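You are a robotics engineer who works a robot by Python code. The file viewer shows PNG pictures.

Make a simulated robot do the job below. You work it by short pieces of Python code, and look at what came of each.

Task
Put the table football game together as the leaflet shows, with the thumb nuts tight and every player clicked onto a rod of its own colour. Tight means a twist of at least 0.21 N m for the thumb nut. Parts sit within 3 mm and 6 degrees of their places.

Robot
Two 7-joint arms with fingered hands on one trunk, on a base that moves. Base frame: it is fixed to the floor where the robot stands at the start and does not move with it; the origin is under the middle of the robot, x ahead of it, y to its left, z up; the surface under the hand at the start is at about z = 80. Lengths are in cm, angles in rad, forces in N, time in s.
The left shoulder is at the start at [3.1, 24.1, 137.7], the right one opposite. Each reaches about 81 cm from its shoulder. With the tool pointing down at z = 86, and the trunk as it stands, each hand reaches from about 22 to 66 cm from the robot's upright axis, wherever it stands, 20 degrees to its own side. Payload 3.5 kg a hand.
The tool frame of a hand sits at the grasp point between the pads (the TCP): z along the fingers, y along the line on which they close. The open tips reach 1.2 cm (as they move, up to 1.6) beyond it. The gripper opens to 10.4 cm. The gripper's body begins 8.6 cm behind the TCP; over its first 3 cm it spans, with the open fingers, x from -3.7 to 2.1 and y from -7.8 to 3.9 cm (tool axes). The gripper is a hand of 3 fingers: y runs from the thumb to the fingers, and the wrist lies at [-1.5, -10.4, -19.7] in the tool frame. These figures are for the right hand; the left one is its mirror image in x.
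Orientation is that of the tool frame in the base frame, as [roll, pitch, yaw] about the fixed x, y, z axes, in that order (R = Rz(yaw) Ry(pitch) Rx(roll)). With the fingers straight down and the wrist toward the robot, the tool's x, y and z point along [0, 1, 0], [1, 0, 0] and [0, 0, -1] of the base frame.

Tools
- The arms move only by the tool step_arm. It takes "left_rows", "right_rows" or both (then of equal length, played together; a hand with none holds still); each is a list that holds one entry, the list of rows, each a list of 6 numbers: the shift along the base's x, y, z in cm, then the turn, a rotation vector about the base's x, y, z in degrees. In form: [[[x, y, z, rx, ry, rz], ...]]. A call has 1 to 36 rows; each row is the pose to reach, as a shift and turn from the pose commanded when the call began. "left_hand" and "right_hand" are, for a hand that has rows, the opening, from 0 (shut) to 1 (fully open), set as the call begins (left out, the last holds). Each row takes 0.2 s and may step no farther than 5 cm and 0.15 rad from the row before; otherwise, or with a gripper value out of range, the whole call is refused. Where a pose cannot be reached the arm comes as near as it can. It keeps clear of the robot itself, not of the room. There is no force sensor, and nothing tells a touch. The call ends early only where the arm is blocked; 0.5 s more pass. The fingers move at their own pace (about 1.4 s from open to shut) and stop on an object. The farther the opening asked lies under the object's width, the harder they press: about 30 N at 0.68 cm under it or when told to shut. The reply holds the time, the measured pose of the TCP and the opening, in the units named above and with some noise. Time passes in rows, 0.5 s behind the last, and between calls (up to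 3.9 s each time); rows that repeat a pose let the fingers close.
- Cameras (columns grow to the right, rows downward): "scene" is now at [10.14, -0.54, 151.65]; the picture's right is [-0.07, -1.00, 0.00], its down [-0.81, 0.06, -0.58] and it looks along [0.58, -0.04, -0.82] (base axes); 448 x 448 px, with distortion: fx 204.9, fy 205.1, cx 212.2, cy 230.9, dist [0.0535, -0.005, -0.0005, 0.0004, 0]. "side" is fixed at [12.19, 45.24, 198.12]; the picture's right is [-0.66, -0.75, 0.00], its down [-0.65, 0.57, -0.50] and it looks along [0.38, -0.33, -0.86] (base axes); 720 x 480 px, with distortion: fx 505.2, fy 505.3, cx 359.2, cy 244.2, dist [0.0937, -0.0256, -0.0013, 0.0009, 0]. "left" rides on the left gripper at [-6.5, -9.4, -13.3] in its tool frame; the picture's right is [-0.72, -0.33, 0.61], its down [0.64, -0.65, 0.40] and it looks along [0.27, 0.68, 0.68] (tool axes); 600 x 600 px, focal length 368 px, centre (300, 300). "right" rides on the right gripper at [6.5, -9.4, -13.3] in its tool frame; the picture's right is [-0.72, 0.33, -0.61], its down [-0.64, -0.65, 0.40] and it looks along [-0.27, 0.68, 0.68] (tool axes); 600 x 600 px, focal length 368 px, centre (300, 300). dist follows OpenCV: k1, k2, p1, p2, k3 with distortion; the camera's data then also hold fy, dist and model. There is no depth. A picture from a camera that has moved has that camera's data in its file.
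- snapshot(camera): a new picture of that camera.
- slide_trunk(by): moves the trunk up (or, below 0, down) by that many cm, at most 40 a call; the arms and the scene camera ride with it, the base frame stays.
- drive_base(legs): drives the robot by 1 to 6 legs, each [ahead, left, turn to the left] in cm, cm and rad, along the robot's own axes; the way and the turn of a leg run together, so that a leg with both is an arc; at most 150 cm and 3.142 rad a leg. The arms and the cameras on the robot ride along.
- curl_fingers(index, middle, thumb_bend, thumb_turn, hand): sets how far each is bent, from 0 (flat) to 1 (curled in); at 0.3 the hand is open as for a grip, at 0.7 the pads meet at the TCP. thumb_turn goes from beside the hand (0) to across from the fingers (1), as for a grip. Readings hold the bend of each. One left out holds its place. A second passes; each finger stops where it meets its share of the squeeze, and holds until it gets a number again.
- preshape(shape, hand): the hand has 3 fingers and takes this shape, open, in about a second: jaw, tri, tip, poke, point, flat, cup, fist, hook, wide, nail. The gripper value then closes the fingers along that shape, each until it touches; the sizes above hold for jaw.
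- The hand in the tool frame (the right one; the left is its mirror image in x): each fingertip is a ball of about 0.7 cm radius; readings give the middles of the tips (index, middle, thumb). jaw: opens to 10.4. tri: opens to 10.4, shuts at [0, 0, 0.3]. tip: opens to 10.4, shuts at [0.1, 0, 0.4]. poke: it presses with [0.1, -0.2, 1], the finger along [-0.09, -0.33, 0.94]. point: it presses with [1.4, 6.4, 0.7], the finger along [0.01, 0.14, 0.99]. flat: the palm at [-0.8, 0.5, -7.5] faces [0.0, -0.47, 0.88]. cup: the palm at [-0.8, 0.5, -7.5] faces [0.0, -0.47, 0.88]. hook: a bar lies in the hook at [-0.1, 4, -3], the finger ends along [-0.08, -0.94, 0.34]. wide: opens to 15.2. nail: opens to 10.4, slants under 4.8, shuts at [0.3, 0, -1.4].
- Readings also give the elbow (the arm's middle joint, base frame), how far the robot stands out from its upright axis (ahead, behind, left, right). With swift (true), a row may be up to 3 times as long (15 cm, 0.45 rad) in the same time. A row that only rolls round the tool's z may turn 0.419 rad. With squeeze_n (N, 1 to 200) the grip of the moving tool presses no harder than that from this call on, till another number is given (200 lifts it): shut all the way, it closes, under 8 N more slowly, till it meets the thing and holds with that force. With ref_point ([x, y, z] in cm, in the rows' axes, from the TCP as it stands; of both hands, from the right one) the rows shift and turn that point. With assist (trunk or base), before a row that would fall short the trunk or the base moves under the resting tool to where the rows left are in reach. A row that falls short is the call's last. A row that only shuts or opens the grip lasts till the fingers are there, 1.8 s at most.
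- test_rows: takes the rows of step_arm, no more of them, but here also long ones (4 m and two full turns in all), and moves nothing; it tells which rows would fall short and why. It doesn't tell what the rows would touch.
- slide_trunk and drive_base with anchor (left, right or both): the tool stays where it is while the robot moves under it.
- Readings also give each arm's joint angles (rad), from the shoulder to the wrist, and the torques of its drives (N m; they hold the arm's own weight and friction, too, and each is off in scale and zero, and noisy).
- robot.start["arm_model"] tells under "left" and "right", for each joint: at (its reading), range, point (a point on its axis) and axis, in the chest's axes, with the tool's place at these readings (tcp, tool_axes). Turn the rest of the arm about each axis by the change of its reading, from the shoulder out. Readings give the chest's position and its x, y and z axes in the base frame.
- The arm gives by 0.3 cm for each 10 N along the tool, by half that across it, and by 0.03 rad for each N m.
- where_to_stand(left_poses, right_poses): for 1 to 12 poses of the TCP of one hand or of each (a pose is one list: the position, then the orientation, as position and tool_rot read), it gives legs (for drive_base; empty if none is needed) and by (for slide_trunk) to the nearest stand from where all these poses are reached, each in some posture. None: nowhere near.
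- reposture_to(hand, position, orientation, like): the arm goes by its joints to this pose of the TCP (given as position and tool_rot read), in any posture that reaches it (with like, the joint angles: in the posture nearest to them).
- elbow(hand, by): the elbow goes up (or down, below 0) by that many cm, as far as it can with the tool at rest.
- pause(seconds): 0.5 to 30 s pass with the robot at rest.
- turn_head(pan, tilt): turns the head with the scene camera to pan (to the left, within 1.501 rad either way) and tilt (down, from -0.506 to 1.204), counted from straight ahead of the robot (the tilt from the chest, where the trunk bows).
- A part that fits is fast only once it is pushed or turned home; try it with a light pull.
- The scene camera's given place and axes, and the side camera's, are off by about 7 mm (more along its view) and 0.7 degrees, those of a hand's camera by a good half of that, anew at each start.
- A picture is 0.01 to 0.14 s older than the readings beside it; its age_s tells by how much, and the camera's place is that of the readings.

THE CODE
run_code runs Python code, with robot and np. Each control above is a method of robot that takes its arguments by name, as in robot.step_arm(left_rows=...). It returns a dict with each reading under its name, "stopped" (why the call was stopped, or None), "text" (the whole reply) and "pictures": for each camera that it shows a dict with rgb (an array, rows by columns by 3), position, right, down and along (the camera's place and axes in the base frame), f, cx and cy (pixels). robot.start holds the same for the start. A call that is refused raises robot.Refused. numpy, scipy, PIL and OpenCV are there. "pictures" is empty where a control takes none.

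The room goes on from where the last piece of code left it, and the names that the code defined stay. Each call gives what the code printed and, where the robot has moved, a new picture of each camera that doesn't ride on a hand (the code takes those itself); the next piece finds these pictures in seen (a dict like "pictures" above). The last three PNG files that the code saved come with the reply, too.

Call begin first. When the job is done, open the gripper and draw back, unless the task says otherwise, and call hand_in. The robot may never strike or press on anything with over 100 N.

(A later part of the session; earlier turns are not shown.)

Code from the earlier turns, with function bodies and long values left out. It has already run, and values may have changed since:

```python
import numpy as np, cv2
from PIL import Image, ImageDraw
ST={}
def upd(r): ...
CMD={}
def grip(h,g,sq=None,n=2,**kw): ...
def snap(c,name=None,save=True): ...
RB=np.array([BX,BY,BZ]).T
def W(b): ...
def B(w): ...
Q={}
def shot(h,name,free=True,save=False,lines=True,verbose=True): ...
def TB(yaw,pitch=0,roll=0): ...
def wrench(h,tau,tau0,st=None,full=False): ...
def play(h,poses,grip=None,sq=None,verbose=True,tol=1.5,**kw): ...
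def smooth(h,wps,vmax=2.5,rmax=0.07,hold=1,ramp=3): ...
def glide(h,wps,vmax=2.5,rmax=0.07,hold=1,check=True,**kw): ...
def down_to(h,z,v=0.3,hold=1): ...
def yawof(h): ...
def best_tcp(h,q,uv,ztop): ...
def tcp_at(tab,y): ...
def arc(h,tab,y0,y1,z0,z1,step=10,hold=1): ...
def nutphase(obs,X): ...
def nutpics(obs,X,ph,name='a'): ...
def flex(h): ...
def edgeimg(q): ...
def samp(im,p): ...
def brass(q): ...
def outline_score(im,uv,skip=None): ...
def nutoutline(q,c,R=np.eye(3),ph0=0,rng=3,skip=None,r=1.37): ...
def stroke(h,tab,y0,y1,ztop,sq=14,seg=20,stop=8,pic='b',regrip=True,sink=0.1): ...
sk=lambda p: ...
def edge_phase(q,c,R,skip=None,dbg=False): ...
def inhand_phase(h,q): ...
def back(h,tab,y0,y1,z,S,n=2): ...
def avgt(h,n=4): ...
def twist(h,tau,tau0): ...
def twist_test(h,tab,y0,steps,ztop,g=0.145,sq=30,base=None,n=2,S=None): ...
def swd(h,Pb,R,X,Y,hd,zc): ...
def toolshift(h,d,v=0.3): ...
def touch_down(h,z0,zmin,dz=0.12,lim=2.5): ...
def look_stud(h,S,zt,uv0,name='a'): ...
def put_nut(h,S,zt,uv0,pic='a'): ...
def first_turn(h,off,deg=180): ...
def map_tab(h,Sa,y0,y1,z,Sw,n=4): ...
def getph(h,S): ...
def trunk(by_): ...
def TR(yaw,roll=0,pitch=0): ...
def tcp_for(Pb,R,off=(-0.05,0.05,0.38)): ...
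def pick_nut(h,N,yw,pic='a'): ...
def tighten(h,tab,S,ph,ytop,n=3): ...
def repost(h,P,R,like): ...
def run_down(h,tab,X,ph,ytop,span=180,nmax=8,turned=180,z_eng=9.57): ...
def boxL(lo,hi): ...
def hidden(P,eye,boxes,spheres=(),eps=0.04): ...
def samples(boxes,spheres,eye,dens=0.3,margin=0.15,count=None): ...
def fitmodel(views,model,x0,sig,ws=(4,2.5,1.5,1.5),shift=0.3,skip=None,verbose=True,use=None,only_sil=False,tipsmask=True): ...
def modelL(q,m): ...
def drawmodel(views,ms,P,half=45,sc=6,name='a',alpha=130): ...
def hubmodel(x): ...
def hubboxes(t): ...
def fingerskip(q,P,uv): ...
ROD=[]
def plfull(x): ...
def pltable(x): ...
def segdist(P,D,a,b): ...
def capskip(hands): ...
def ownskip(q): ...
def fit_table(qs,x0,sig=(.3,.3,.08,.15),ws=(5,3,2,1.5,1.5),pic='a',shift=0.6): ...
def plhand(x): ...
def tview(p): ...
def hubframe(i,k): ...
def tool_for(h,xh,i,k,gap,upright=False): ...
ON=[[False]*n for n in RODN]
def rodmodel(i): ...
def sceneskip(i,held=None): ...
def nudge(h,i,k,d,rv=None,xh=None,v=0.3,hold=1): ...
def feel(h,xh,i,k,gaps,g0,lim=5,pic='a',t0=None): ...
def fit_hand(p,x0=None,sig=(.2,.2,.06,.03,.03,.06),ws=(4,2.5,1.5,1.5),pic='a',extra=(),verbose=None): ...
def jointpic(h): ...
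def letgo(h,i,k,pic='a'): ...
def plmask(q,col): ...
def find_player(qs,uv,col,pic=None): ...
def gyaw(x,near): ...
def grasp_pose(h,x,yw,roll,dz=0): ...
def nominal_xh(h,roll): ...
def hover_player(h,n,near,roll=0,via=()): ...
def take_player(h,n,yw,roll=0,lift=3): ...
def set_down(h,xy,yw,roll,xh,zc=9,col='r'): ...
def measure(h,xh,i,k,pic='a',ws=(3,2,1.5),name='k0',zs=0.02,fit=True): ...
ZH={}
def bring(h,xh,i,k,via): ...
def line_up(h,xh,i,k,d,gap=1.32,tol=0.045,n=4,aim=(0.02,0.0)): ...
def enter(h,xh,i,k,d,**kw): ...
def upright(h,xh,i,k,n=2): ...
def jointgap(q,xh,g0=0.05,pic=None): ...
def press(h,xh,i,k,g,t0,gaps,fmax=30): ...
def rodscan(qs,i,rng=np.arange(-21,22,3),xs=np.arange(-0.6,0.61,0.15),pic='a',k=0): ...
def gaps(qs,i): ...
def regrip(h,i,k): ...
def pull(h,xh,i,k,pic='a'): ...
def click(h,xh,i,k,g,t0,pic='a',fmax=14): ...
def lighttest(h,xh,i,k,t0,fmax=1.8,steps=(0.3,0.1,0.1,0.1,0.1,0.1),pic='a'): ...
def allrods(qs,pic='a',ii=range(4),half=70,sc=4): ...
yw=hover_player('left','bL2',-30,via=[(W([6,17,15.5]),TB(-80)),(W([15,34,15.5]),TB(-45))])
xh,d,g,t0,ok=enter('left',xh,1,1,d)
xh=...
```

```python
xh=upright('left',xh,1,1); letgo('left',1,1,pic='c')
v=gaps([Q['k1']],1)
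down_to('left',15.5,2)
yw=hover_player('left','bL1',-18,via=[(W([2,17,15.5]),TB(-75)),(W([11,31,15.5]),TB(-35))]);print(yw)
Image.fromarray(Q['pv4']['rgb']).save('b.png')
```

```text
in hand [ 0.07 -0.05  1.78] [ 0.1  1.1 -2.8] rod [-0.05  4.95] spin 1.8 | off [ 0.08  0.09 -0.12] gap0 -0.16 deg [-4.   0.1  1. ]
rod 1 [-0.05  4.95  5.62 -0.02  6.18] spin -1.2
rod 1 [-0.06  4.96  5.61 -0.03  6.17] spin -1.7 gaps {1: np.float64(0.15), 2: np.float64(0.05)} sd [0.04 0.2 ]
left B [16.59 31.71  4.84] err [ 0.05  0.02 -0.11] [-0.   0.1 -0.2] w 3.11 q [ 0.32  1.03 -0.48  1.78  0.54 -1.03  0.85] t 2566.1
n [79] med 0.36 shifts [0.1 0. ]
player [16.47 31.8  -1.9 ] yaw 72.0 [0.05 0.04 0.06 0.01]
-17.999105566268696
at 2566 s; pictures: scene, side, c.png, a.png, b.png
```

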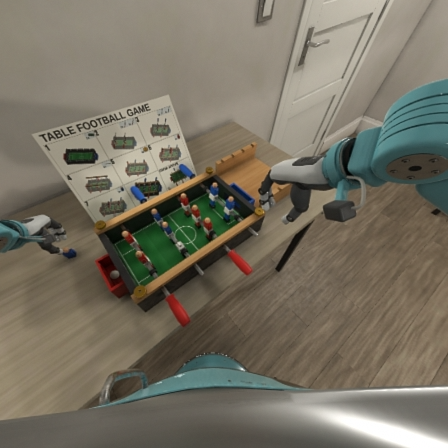

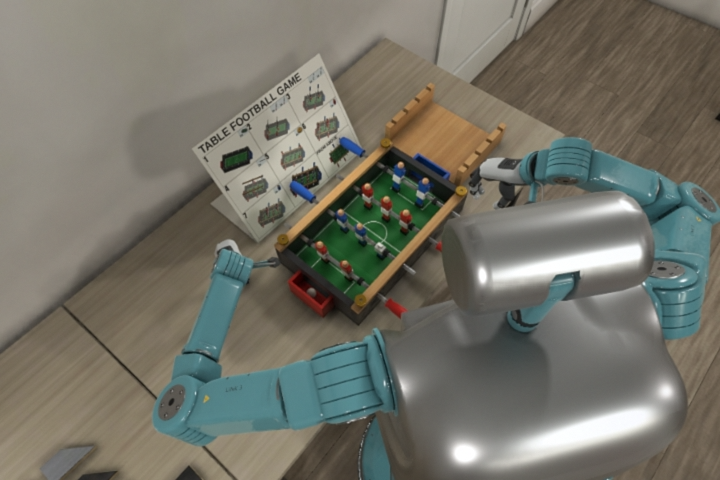

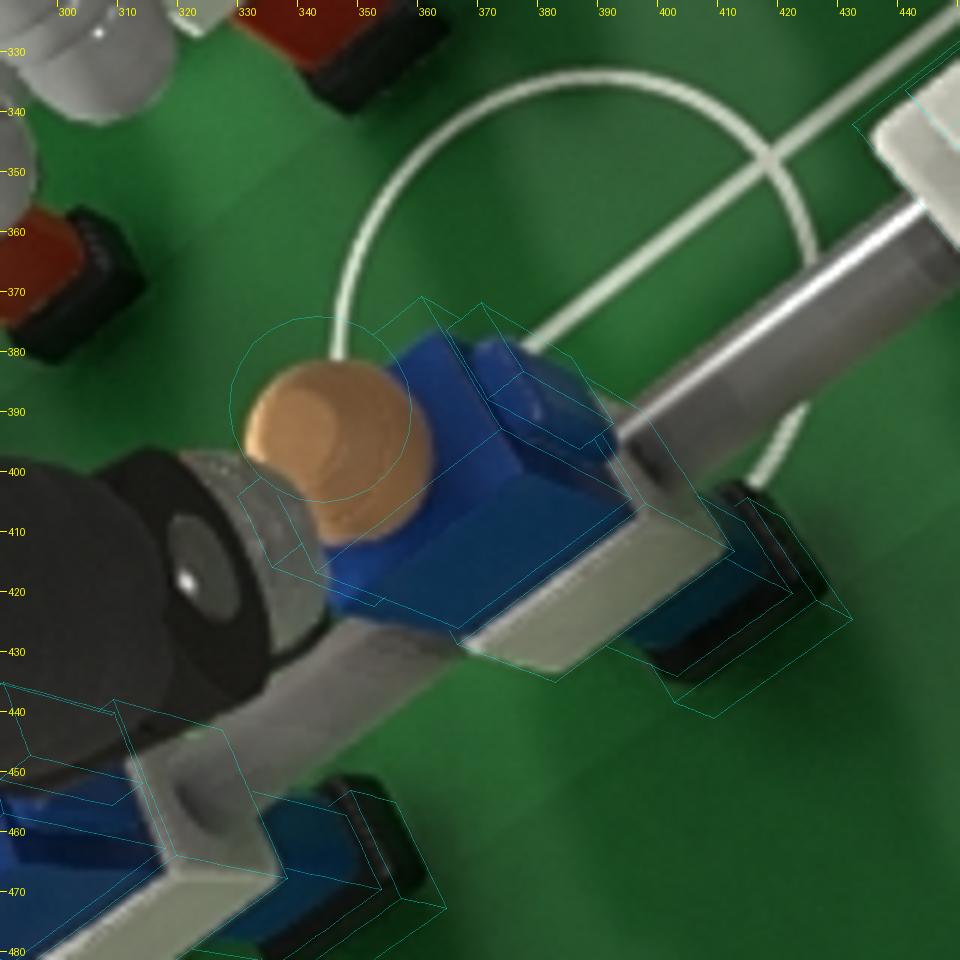

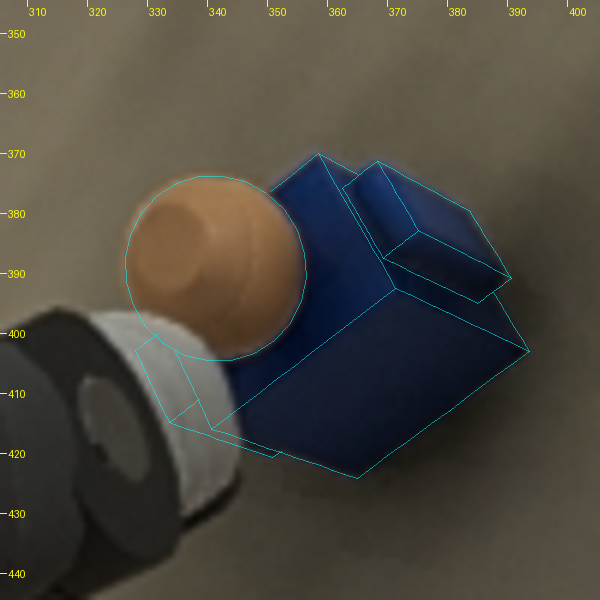

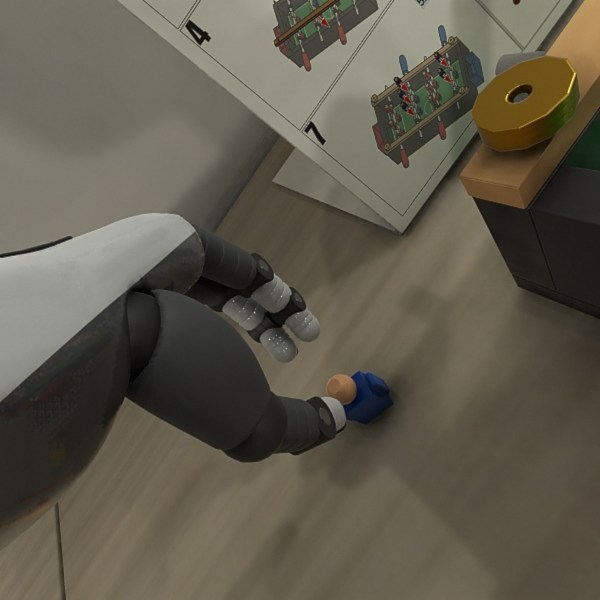

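```python
rodscan([Q['k1']],1,pic='c',k=1)
xh=take_player('left','bL1',yw,0)
down_to('left',15.5,2.5)
glide('left',[(W([5,28,15.5]),TB(-55)),(W([-5,12,15.5]),TB(-85))],vmax=3,rmax=0.12,hold=2)
q=shot('left','k3',verbose=False);rodscan([q],1,pic='a',k=0)
```

```text
rod 1 [-0.04  4.99  5.6  -0.11  6.19] spin -6.2
left B [16.55 31.72 -0.25] err [-0.01 -0.05 -0.2 ] [-0.   0.1 -0.3] w 3.11 q [ 0.29  0.94 -0.51  1.66  0.45 -0.93  0.85] t 2568.2
off [-0.12  0.03 -0.03] 0.1
off [ 0.   -0.02 -0.05] -0.5
[[-0.94, 1.16, 0.44], [0.94, 1.23, 0.37], [0.02, -1.25, 0.21]]
in hand [0.12 0.02 1.77] [1.1 2.3 0.9]
left B [-5.05 11.86 15.5 ] err [-0.05 -0.14  0.  ] [0.1 0.1 0. ] w 1.13 q [ 0.71  0.74 -0.74  2.17  0.95 -1.33  0.15] t 2580.7
rod 1 [-0.05  4.99  5.6  -0.12  6.2 ] spin -6.7
at 2581 s; pictures: scene, side, c.png, b.png, a.png
```

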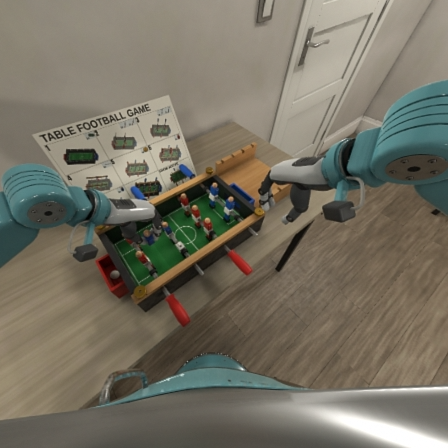

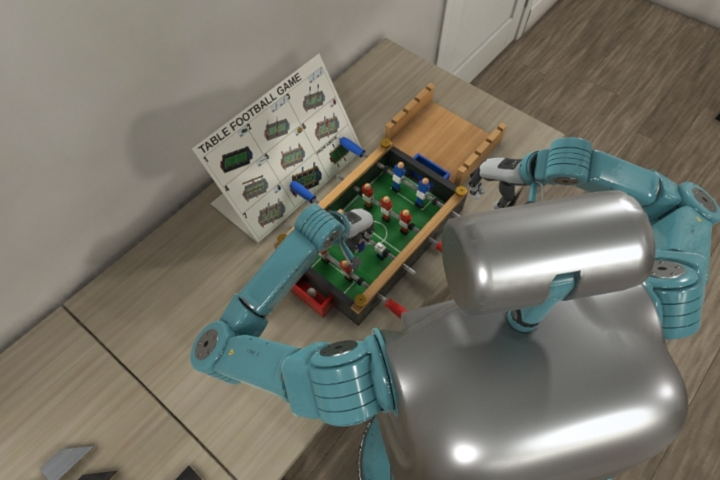

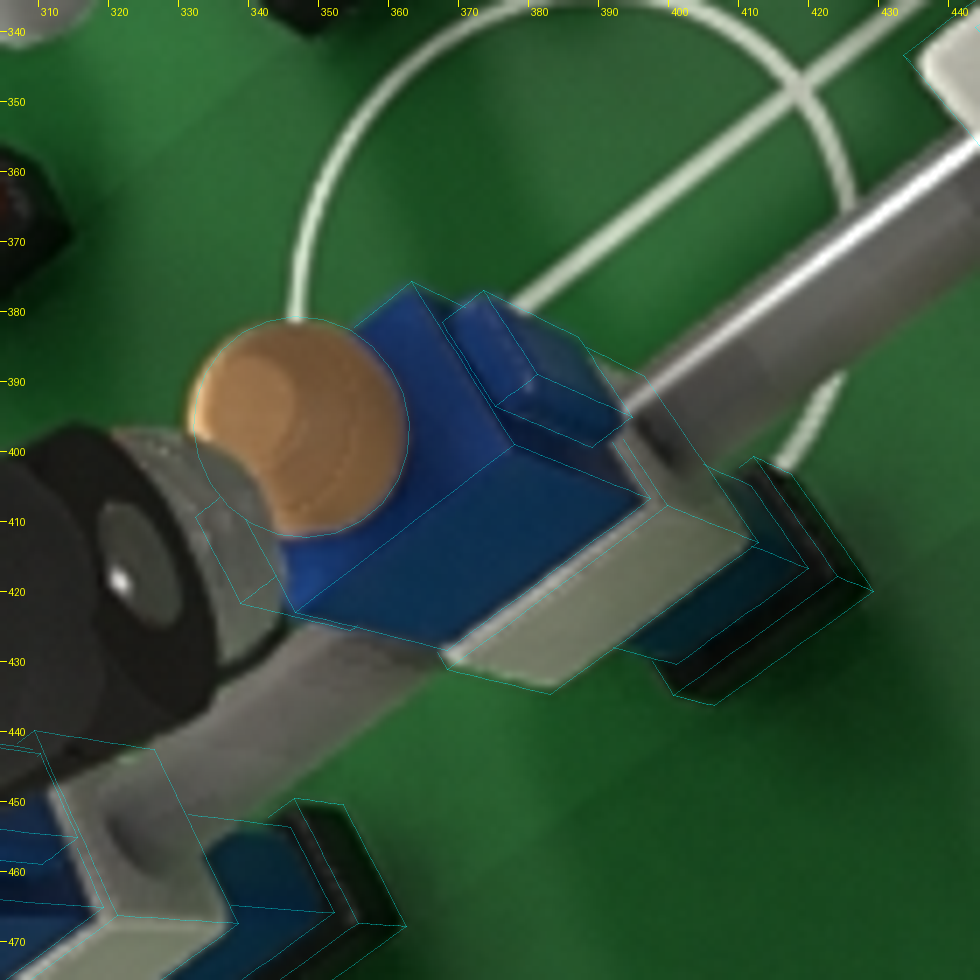

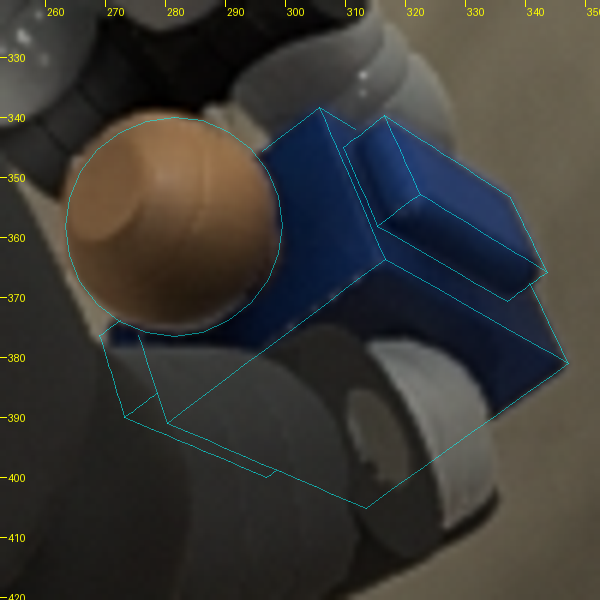

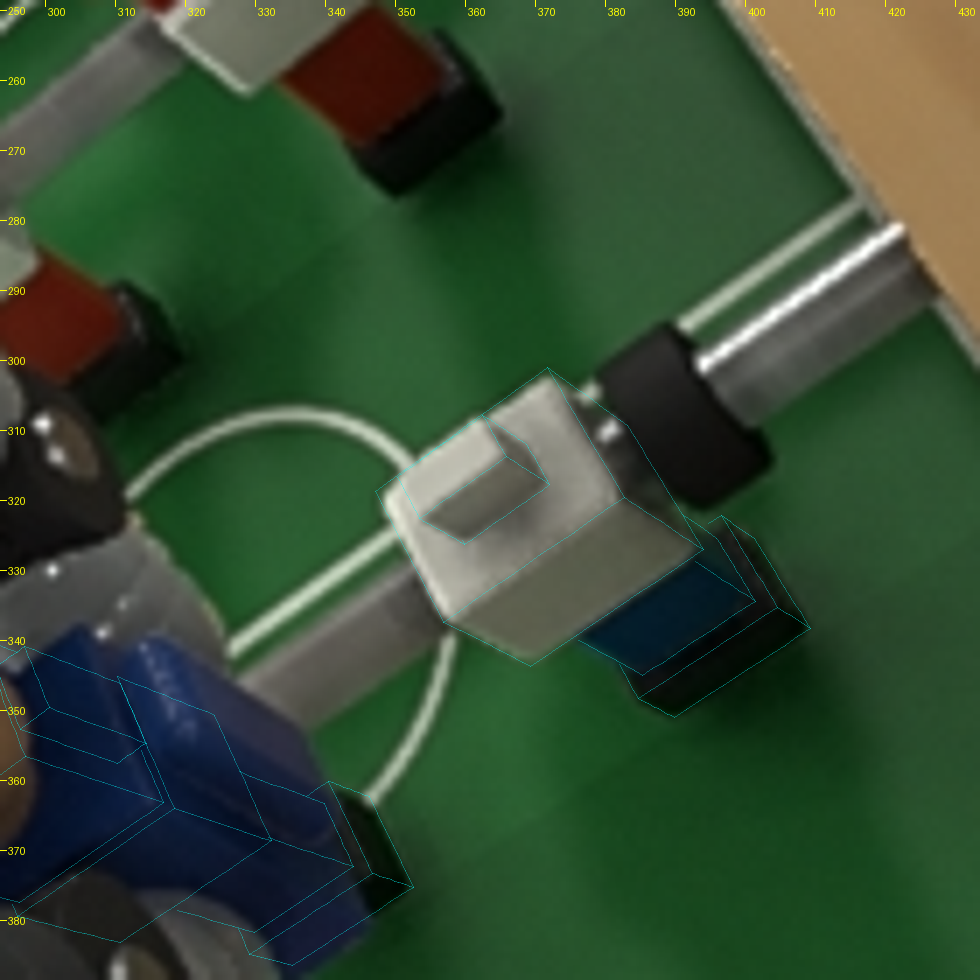

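```python
xh,d=bring('left',xh,1,0,via=[])
xh,d,g,t0,ok=enter('left',xh,1,0,d,aim=(0.04,0.0))
if ok:
    xh=click('left',xh,1,0,g,t0,pic='b')
    lighttest('left',xh,1,0,t0,pic='c')
```

```text
left B [-6.37  5.65 10.93] err [-0.08 -0.02  0.06] [-0.2  0.   0.2] w 1.14 q [ 0.64  0.61 -0.81  1.98  0.89 -1.08 -0.  ] t 2584.2
in hand [ 0.19 -0.04  1.75] [3.4 1.9 2.5] rod [-0.04  5.03] spin -6.5 | off [0.05 0.03 2.6 ] gap0 2.60 deg [ 1.8  0.4 -1.5]
in hand [ 0.17 -0.03  1.76] [3.5 1.6 1.6] rod [-0.02  5.02] spin -6.5 | off [-0.06 -0.01  1.24] gap0 1.20 deg [ 1.9  0.8 -0.6]
in hand [ 0.1  -0.01  1.75] [ 4.1  1.9 -0.2] rod [-0.03  5.01] spin -6.4 | off [-0.08  0.05  1.31] gap0 1.20 deg [1.6 0.2 1.2]
in hand [ 0.13 -0.05  1.76] [3.5 1.3 0.8] rod [-0.01  5.01] spin -6.5 | off [0.1  0.06 1.19] gap0 1.20 deg [ 0.1  0.3 -0.3]
in hand [ 0.14 -0.05  1.76] [3.6 1.8 0.7] rod [-0.02  5.  ] spin -6.5 | off [0.08 0.02 1.46] gap0 1.49 deg [-0.2  0.2 -0.3]
cmd gap 1.1 F [-0.1 -1.1 -1.4] in hand [ 0.11 -0.03  1.76] [ 3.4  1.3 -0. ] rod [-0.  5.] spin -6.5 | off [ 0.01 -0.04  1.06] gap0 1.11 deg [-0.4  0.8  0.4]
cmd gap 0.92 F [-0.5  0.  -0.4] in hand [ 0.1  -0.02  1.75] [3.5 1.1 0.2] rod [-0.02  5.  ] spin -6.6 | off [-0.01 -0.03  0.86] gap0 0.88 deg [-0.3  0.8  0.2]
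cmd gap 0.74 F [-0.9  0.7 -0.7] in hand [ 0.13 -0.01  1.75] [3.5 2.  0.4] rod [-0.01  4.99] spin -6.4 | off [ 0.04 -0.02  0.75] gap0 0.79 deg [-0.5 -0.1  0. ]
cmd gap 0.5 F [-0.5  1.6  1. ] in hand [ 0.12 -0.02  1.76] [ 3.2  1.9 -0.2] rod [-0.04  5.01] spin -8.4 | off [ 0.06 -0.01  0.44] gap0 0.50 deg [1.3 0.1 0.6]
cmd gap 0.25 F [-0.4  0.2  0.2] in hand [ 0.11 -0.02  1.75] [3.4 1.6 0. ] rod [-0.05  4.99] spin -7.7 | off [ 0.07 -0.02  0.2 ] gap0 0.27 deg [0.7 0.4 0.4]
ENTERED
press [(0.05, 0.6, [0.02, -0.0, -0.22]), (-0.15, -1.8, [0.02, -0.06, -0.3]), (-0.35, -4.8, [0.05, -0.08, -0.37]), (-0.55, -8.9, [-0.0, -0.13, -0.44]), (-0.75, -9.4, [0.01, -0.09, -0.48]), (-0.95, -12.1, [0.0, -0.06, -0.47]), (-1.15, -16.4, [-0.01, 0.12, -0.75])]
lift 0.09 gap 0.09 -> 0.02 F [-0.5 -0.3 -2.2]
pull (cmd, lift, gap, F) [(0.0, 0.0, 0.07), (0.3, 0.06, 0.02, -2.5), (0.4, 0.06, -0.01, -2.2), (0.5, 0.09, -0.02, 0.6), (0.6, 0.18, 0.05, 2.0)]
at 2624 s; pictures: scene, side, a.png, b.png, c.png
```

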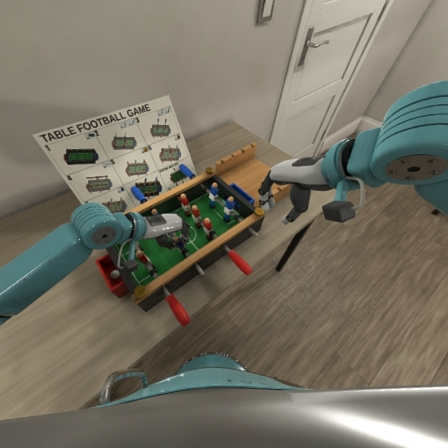

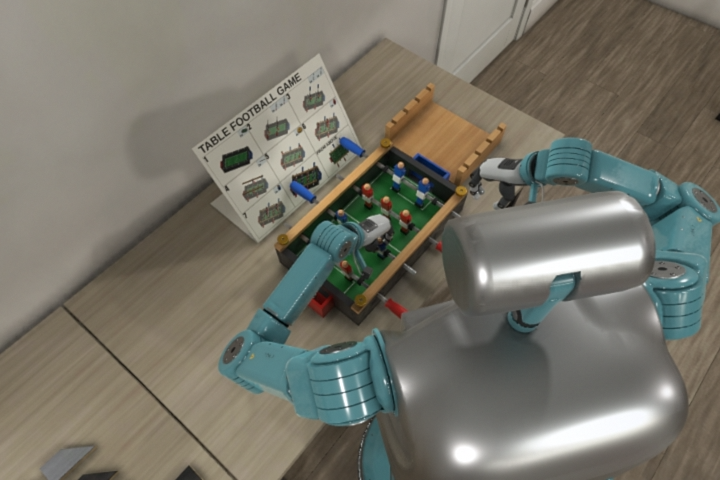

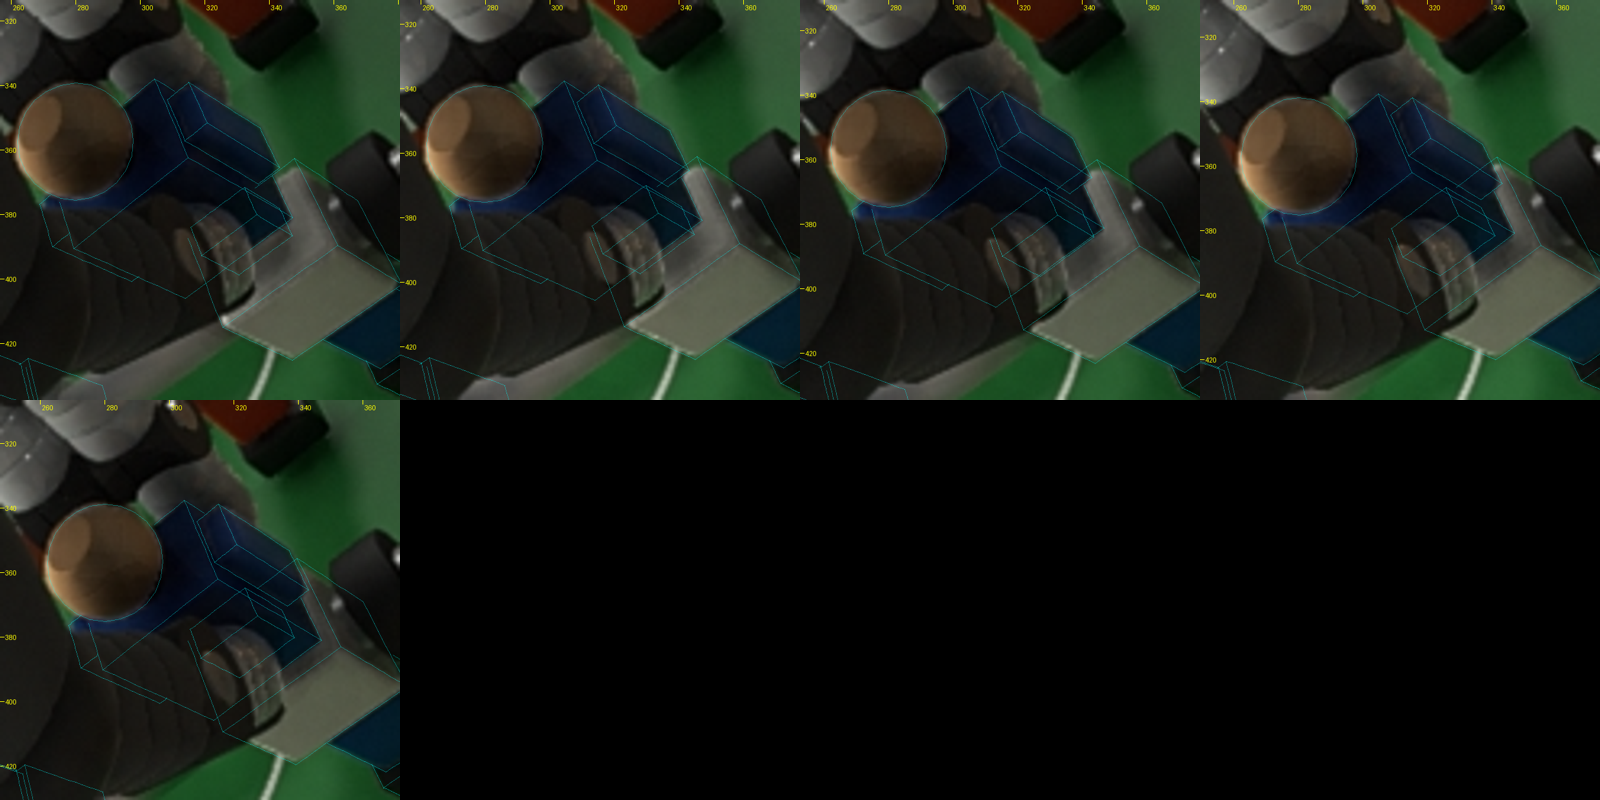

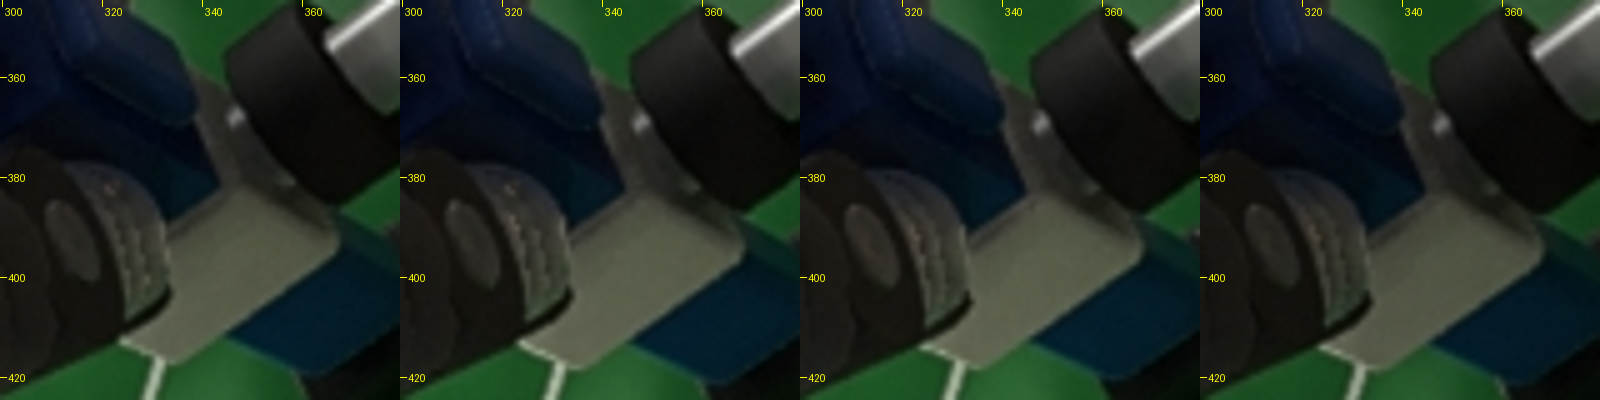

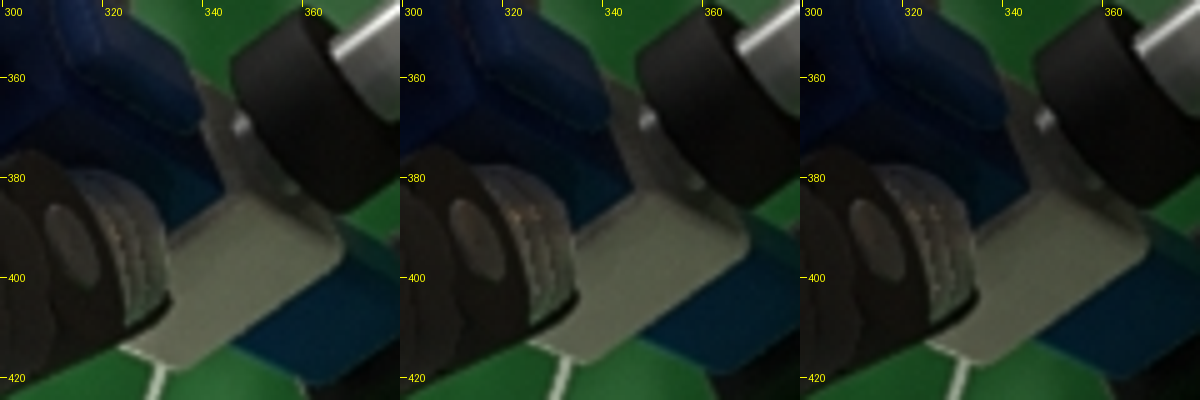

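```python
nudge('left',1,0,[0,0,0.42],v=0.15,hold=2)
print((wrench('left',avgt('left',3)[0],t0)@RB).round(1))
ZH['left']=xh[2]=xh[2]-0.2
xh=fit_hand(snap('left',save=False),xh,pic='b');ZH['left']=xh[2]
lighttest('left',xh,1,0,t0,fmax=2.3,steps=(0.15,0.1,0.1,0.1,0.1),pic='c')
```

```text
[-0.6  0.9  1.2]
in hand [ 0.08 -0.16  1.55] [2.6 2.7 0.7]
pull (cmd, lift, gap, F) [(0.0, 0.0, 0.03), (0.15, 0.06, -0.02, 0.9), (0.25, 0.19, 0.11, 1.5), (0.35, 0.24, 0.1, 2.1), (0.45, 0.37, 0.1, 2.3), (0.55, 0.4, -0.01, 3.3)]
at 2642 s; pictures: scene, side, b.png, c.png
```

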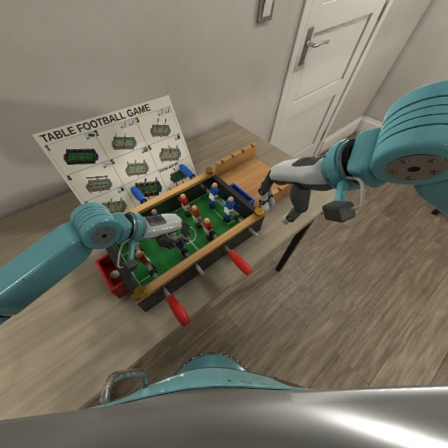

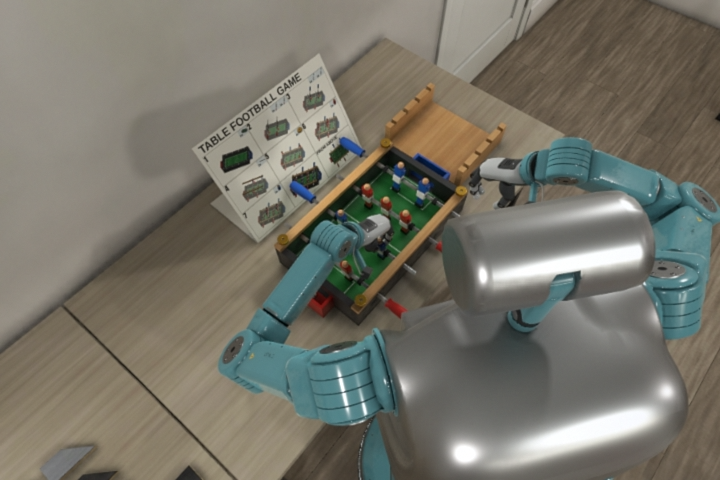

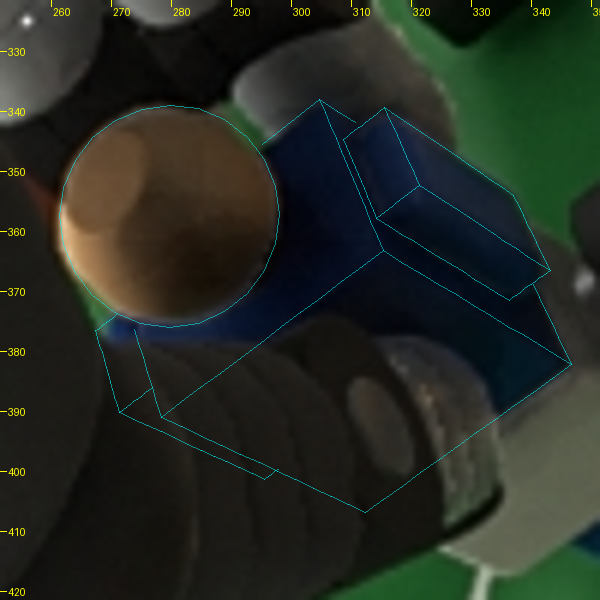

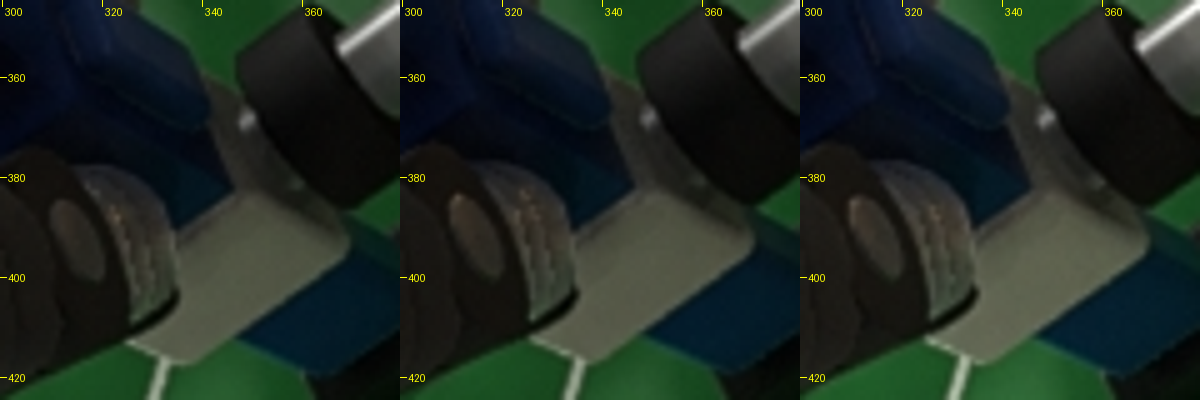

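```python
ZH['left']=xh[2]=1.7
xh=upright('left',xh,1,0,n=3)
print((wrench('left',avgt('left',3)[0],t0)@RB).round(1))
grip('left',0.1,sq=2,n=5,verbose=False);print(ST['left_gripper_width'],ST['left_fingertips'])
grip('left',0.2,sq=2,n=5,verbose=False);print(ST['left_gripper_width'])
ON[1][0]=True
q=shot('left','k3',verbose=False);rodscan([q],1,pic='a',k=0)
```

```text
in hand [ 0.13 -0.06  1.68] [3.  2.5 0.6] rod [-0.03  4.95] spin -7.9 | off [ 0.09 -0.02 -0.06] gap0 0.02 deg [ 0.5 -0.5 -0.2]
in hand [ 0.14 -0.05  1.69] [2.9 2.1 0.2] rod [-0.05  4.92] spin -1.5 | off [ 0.09  0.   -0.06] gap0 0.01 deg [ 1.  -0.3  0.1]
[-0.2  1.  -1.4]
1.27 [[-0.85, 1.23, 0.39], [0.97, 1.25, 0.27], [-0.02, -1.59, 0.33]]
1.9
rod 1 [-0.06  4.93  5.6  -0.12  6.26] spin -6.8
at 2648 s; pictures: scene, side, a.png
```

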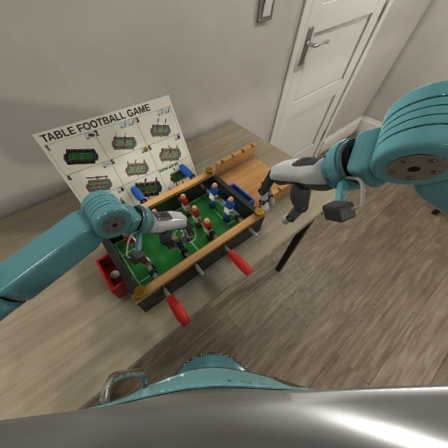

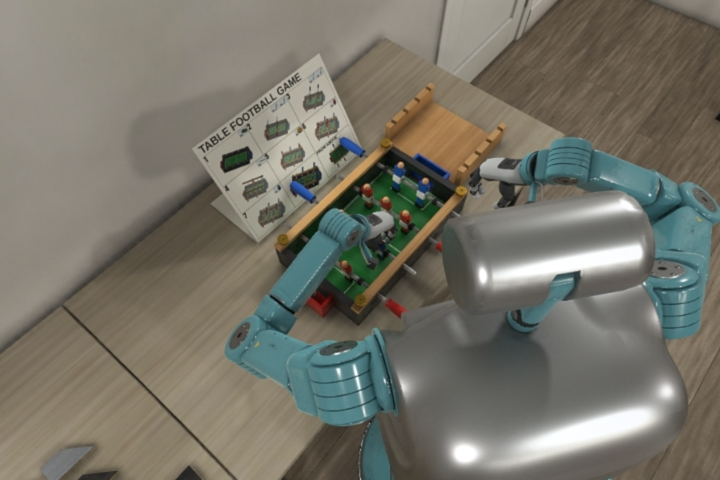

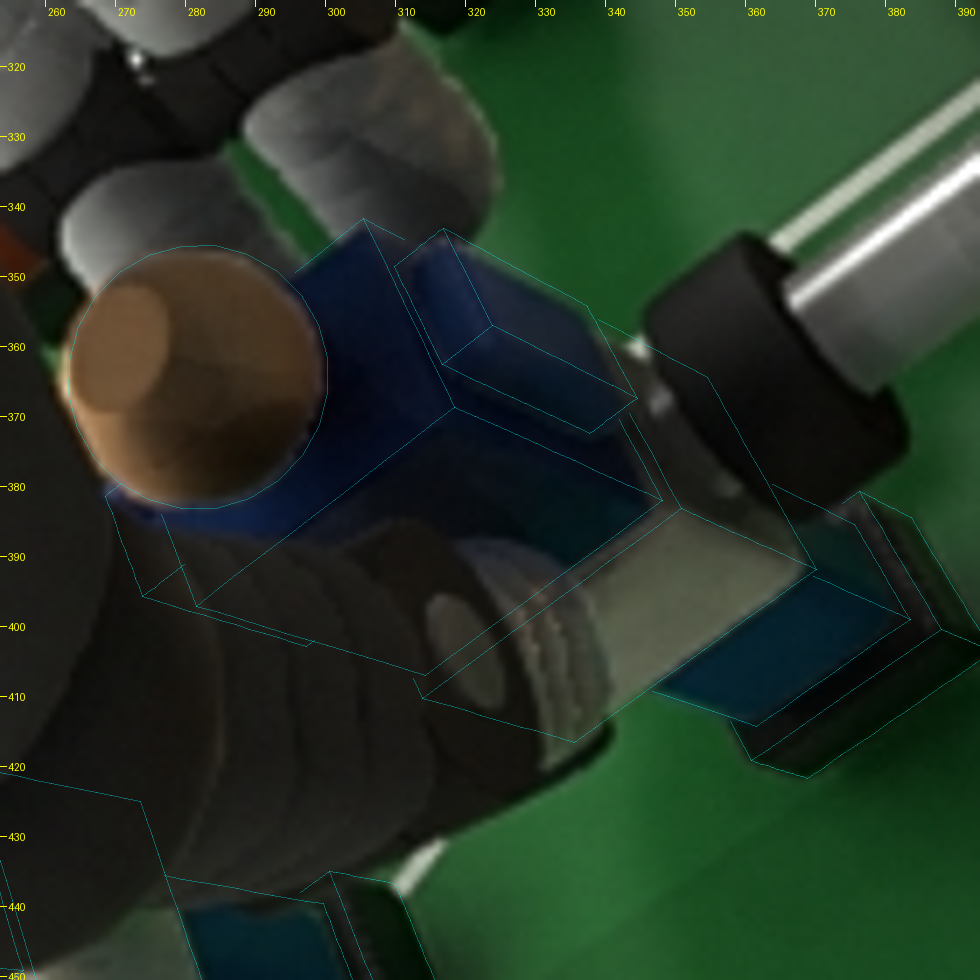

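```python
def spin_now(h,i,pic=None,k=0):
    q=shot(h,'k3',verbose=False);a=np.degrees(ROD[i][3]);rodscan([q],i,rng=a+np.arange(-9,9.1,1.5),xs=np.arange(-0.2,0.21,0.1),pic=pic,k=k);return np.degrees(ROD[i][3])
def shiftB(h,d,v=0.1,hold=2):
    P,R=CMD[h];return play(h,smooth(h,[(P+RB@np.array(d,float),R)],v,0.05,hold),verbose=False)
tot=0
for it in range(7):
    shiftB('left',[0,-0.12,0]);tot+=0.12;print(round(tot,2),B(ST['left_position']).round(2),end=' ');a=spin_now('left',1)
    if a>-0.5: break
shiftB('left',[0,0.3,0]);print('back',end=' ');a=spin_now('left',1,pic='a')
upd(robot.pause(seconds=3));a=spin_now('left',1)
```

```text
0.12 [-6.25  4.85  8.03] rod 1 [-0.06  4.93  5.61 -0.07  6.26] spin -4.2
0.24 [-6.2   4.83  8.13] rod 1 [-0.07  4.9   5.61 -0.05  6.26] spin -2.9
0.36 [-6.29  4.72  8.03] rod 1 [-0.05  4.88  5.6   0.01  6.25] spin 0.7
back rod 1 [-0.07  4.91  5.61  0.01  6.25] spin 0.6
rod 1 [-0.06  4.92  5.61  0.01  6.25] spin 0.6
at 2657 s; pictures: scene, side, a.png
```

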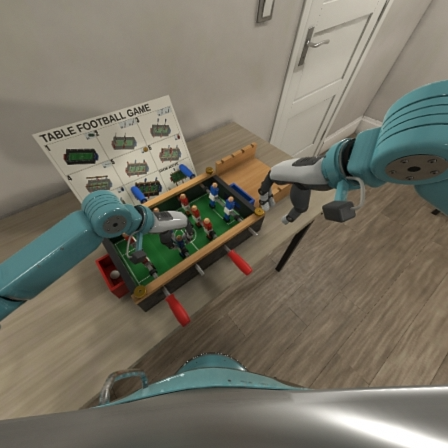

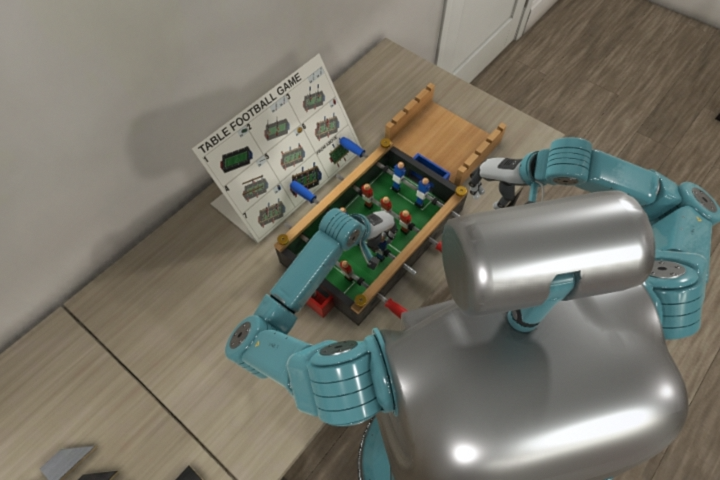

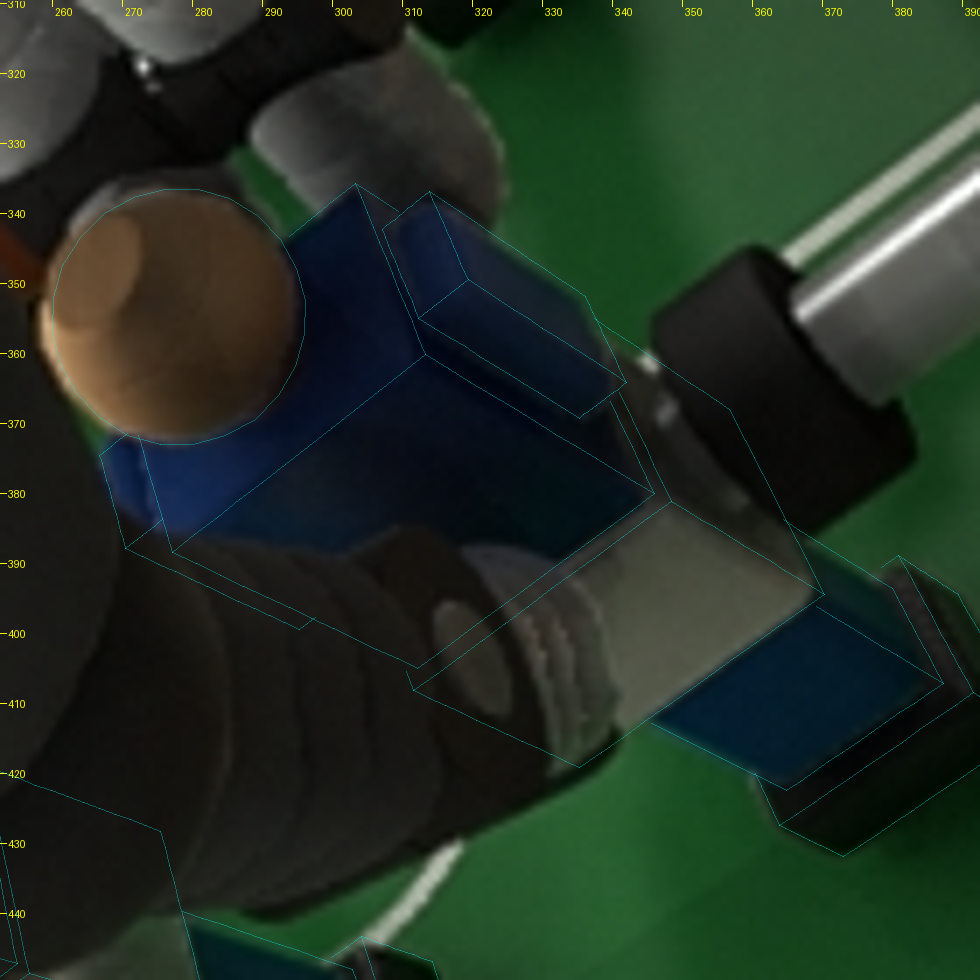

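```python
grip('left',0.3,sq=5,n=4,verbose=False);down_to('left',14,1.0,hold=2);spin_now('left',1)
def straighten(h,i,k,pic='a'):
    R=TB(-90 if h=='left' else 90)
    def pose(z):
        Rr,o=hubframe(i,k);c=B(o+Rr[:,2]*1.6);return W([c[0],c[1],z]),R
    glide(h,[pose(14.5)],vmax=2,rmax=0.1,hold=2,verbose=False);a=spin_now(h,i)
    if abs(a)<1.8: return
    glide(h,[pose(8.4)],vmax=1.0,hold=2,verbose=False);a=spin_now(h,i,pic='c',k=k);s=np.sign(a)
    shiftB(h,[0,s*0.55,0],v=0.2);tot=0.55
    for it in range(10):
        print(round(tot,2),end=' ');a=spin_now(h,i)
        if a*s<1.2: break
        shiftB(h,[0,s*0.1,0]);tot+=0.1
    shiftB(h,[0,-s*0.7,0],v=0.2);print('back',end=' ');spin_now(h,i)
    down_to(h,14,1.0,hold=2);print('up',end=' ');spin_now(h,i,pic=pic,k=k)
straighten('left',0,0)
```

```text
rod 1 [-0.06  4.88  5.6   0.02  6.25] spin 0.9
rod 0 [-0.03 15.03  5.58 -0.13  4.02] spin -7.4
rod 0 [ 0.06 14.89  5.6  -0.16  4.02] spin -8.9
0.55 rod 0 [-0.02 14.92  5.6  -0.16  4.02] spin -9.0
0.65 rod 0 [-0.02 14.93  5.6  -0.16  4.02] spin -9.2
0.75 rod 0 [-0.05 15.    5.6  -0.1   4.02] spin -5.9
0.85 rod 0 [-0.05 15.    5.6  -0.1   4.02] spin -5.5
0.95 rod 0 [-0.05 14.97  5.6  -0.06  4.02] spin -3.3
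1.05 rod 0 [-0.03 14.9   5.61  0.08  4.02] spin 4.6
back rod 0 [-0.04 14.91  5.62  0.08  4.03] spin 4.6
up rod 0 [-0.02 14.9   5.59  0.08  4.03] spin 4.8
at 2676 s; pictures: scene, side, c.png, a.png
```

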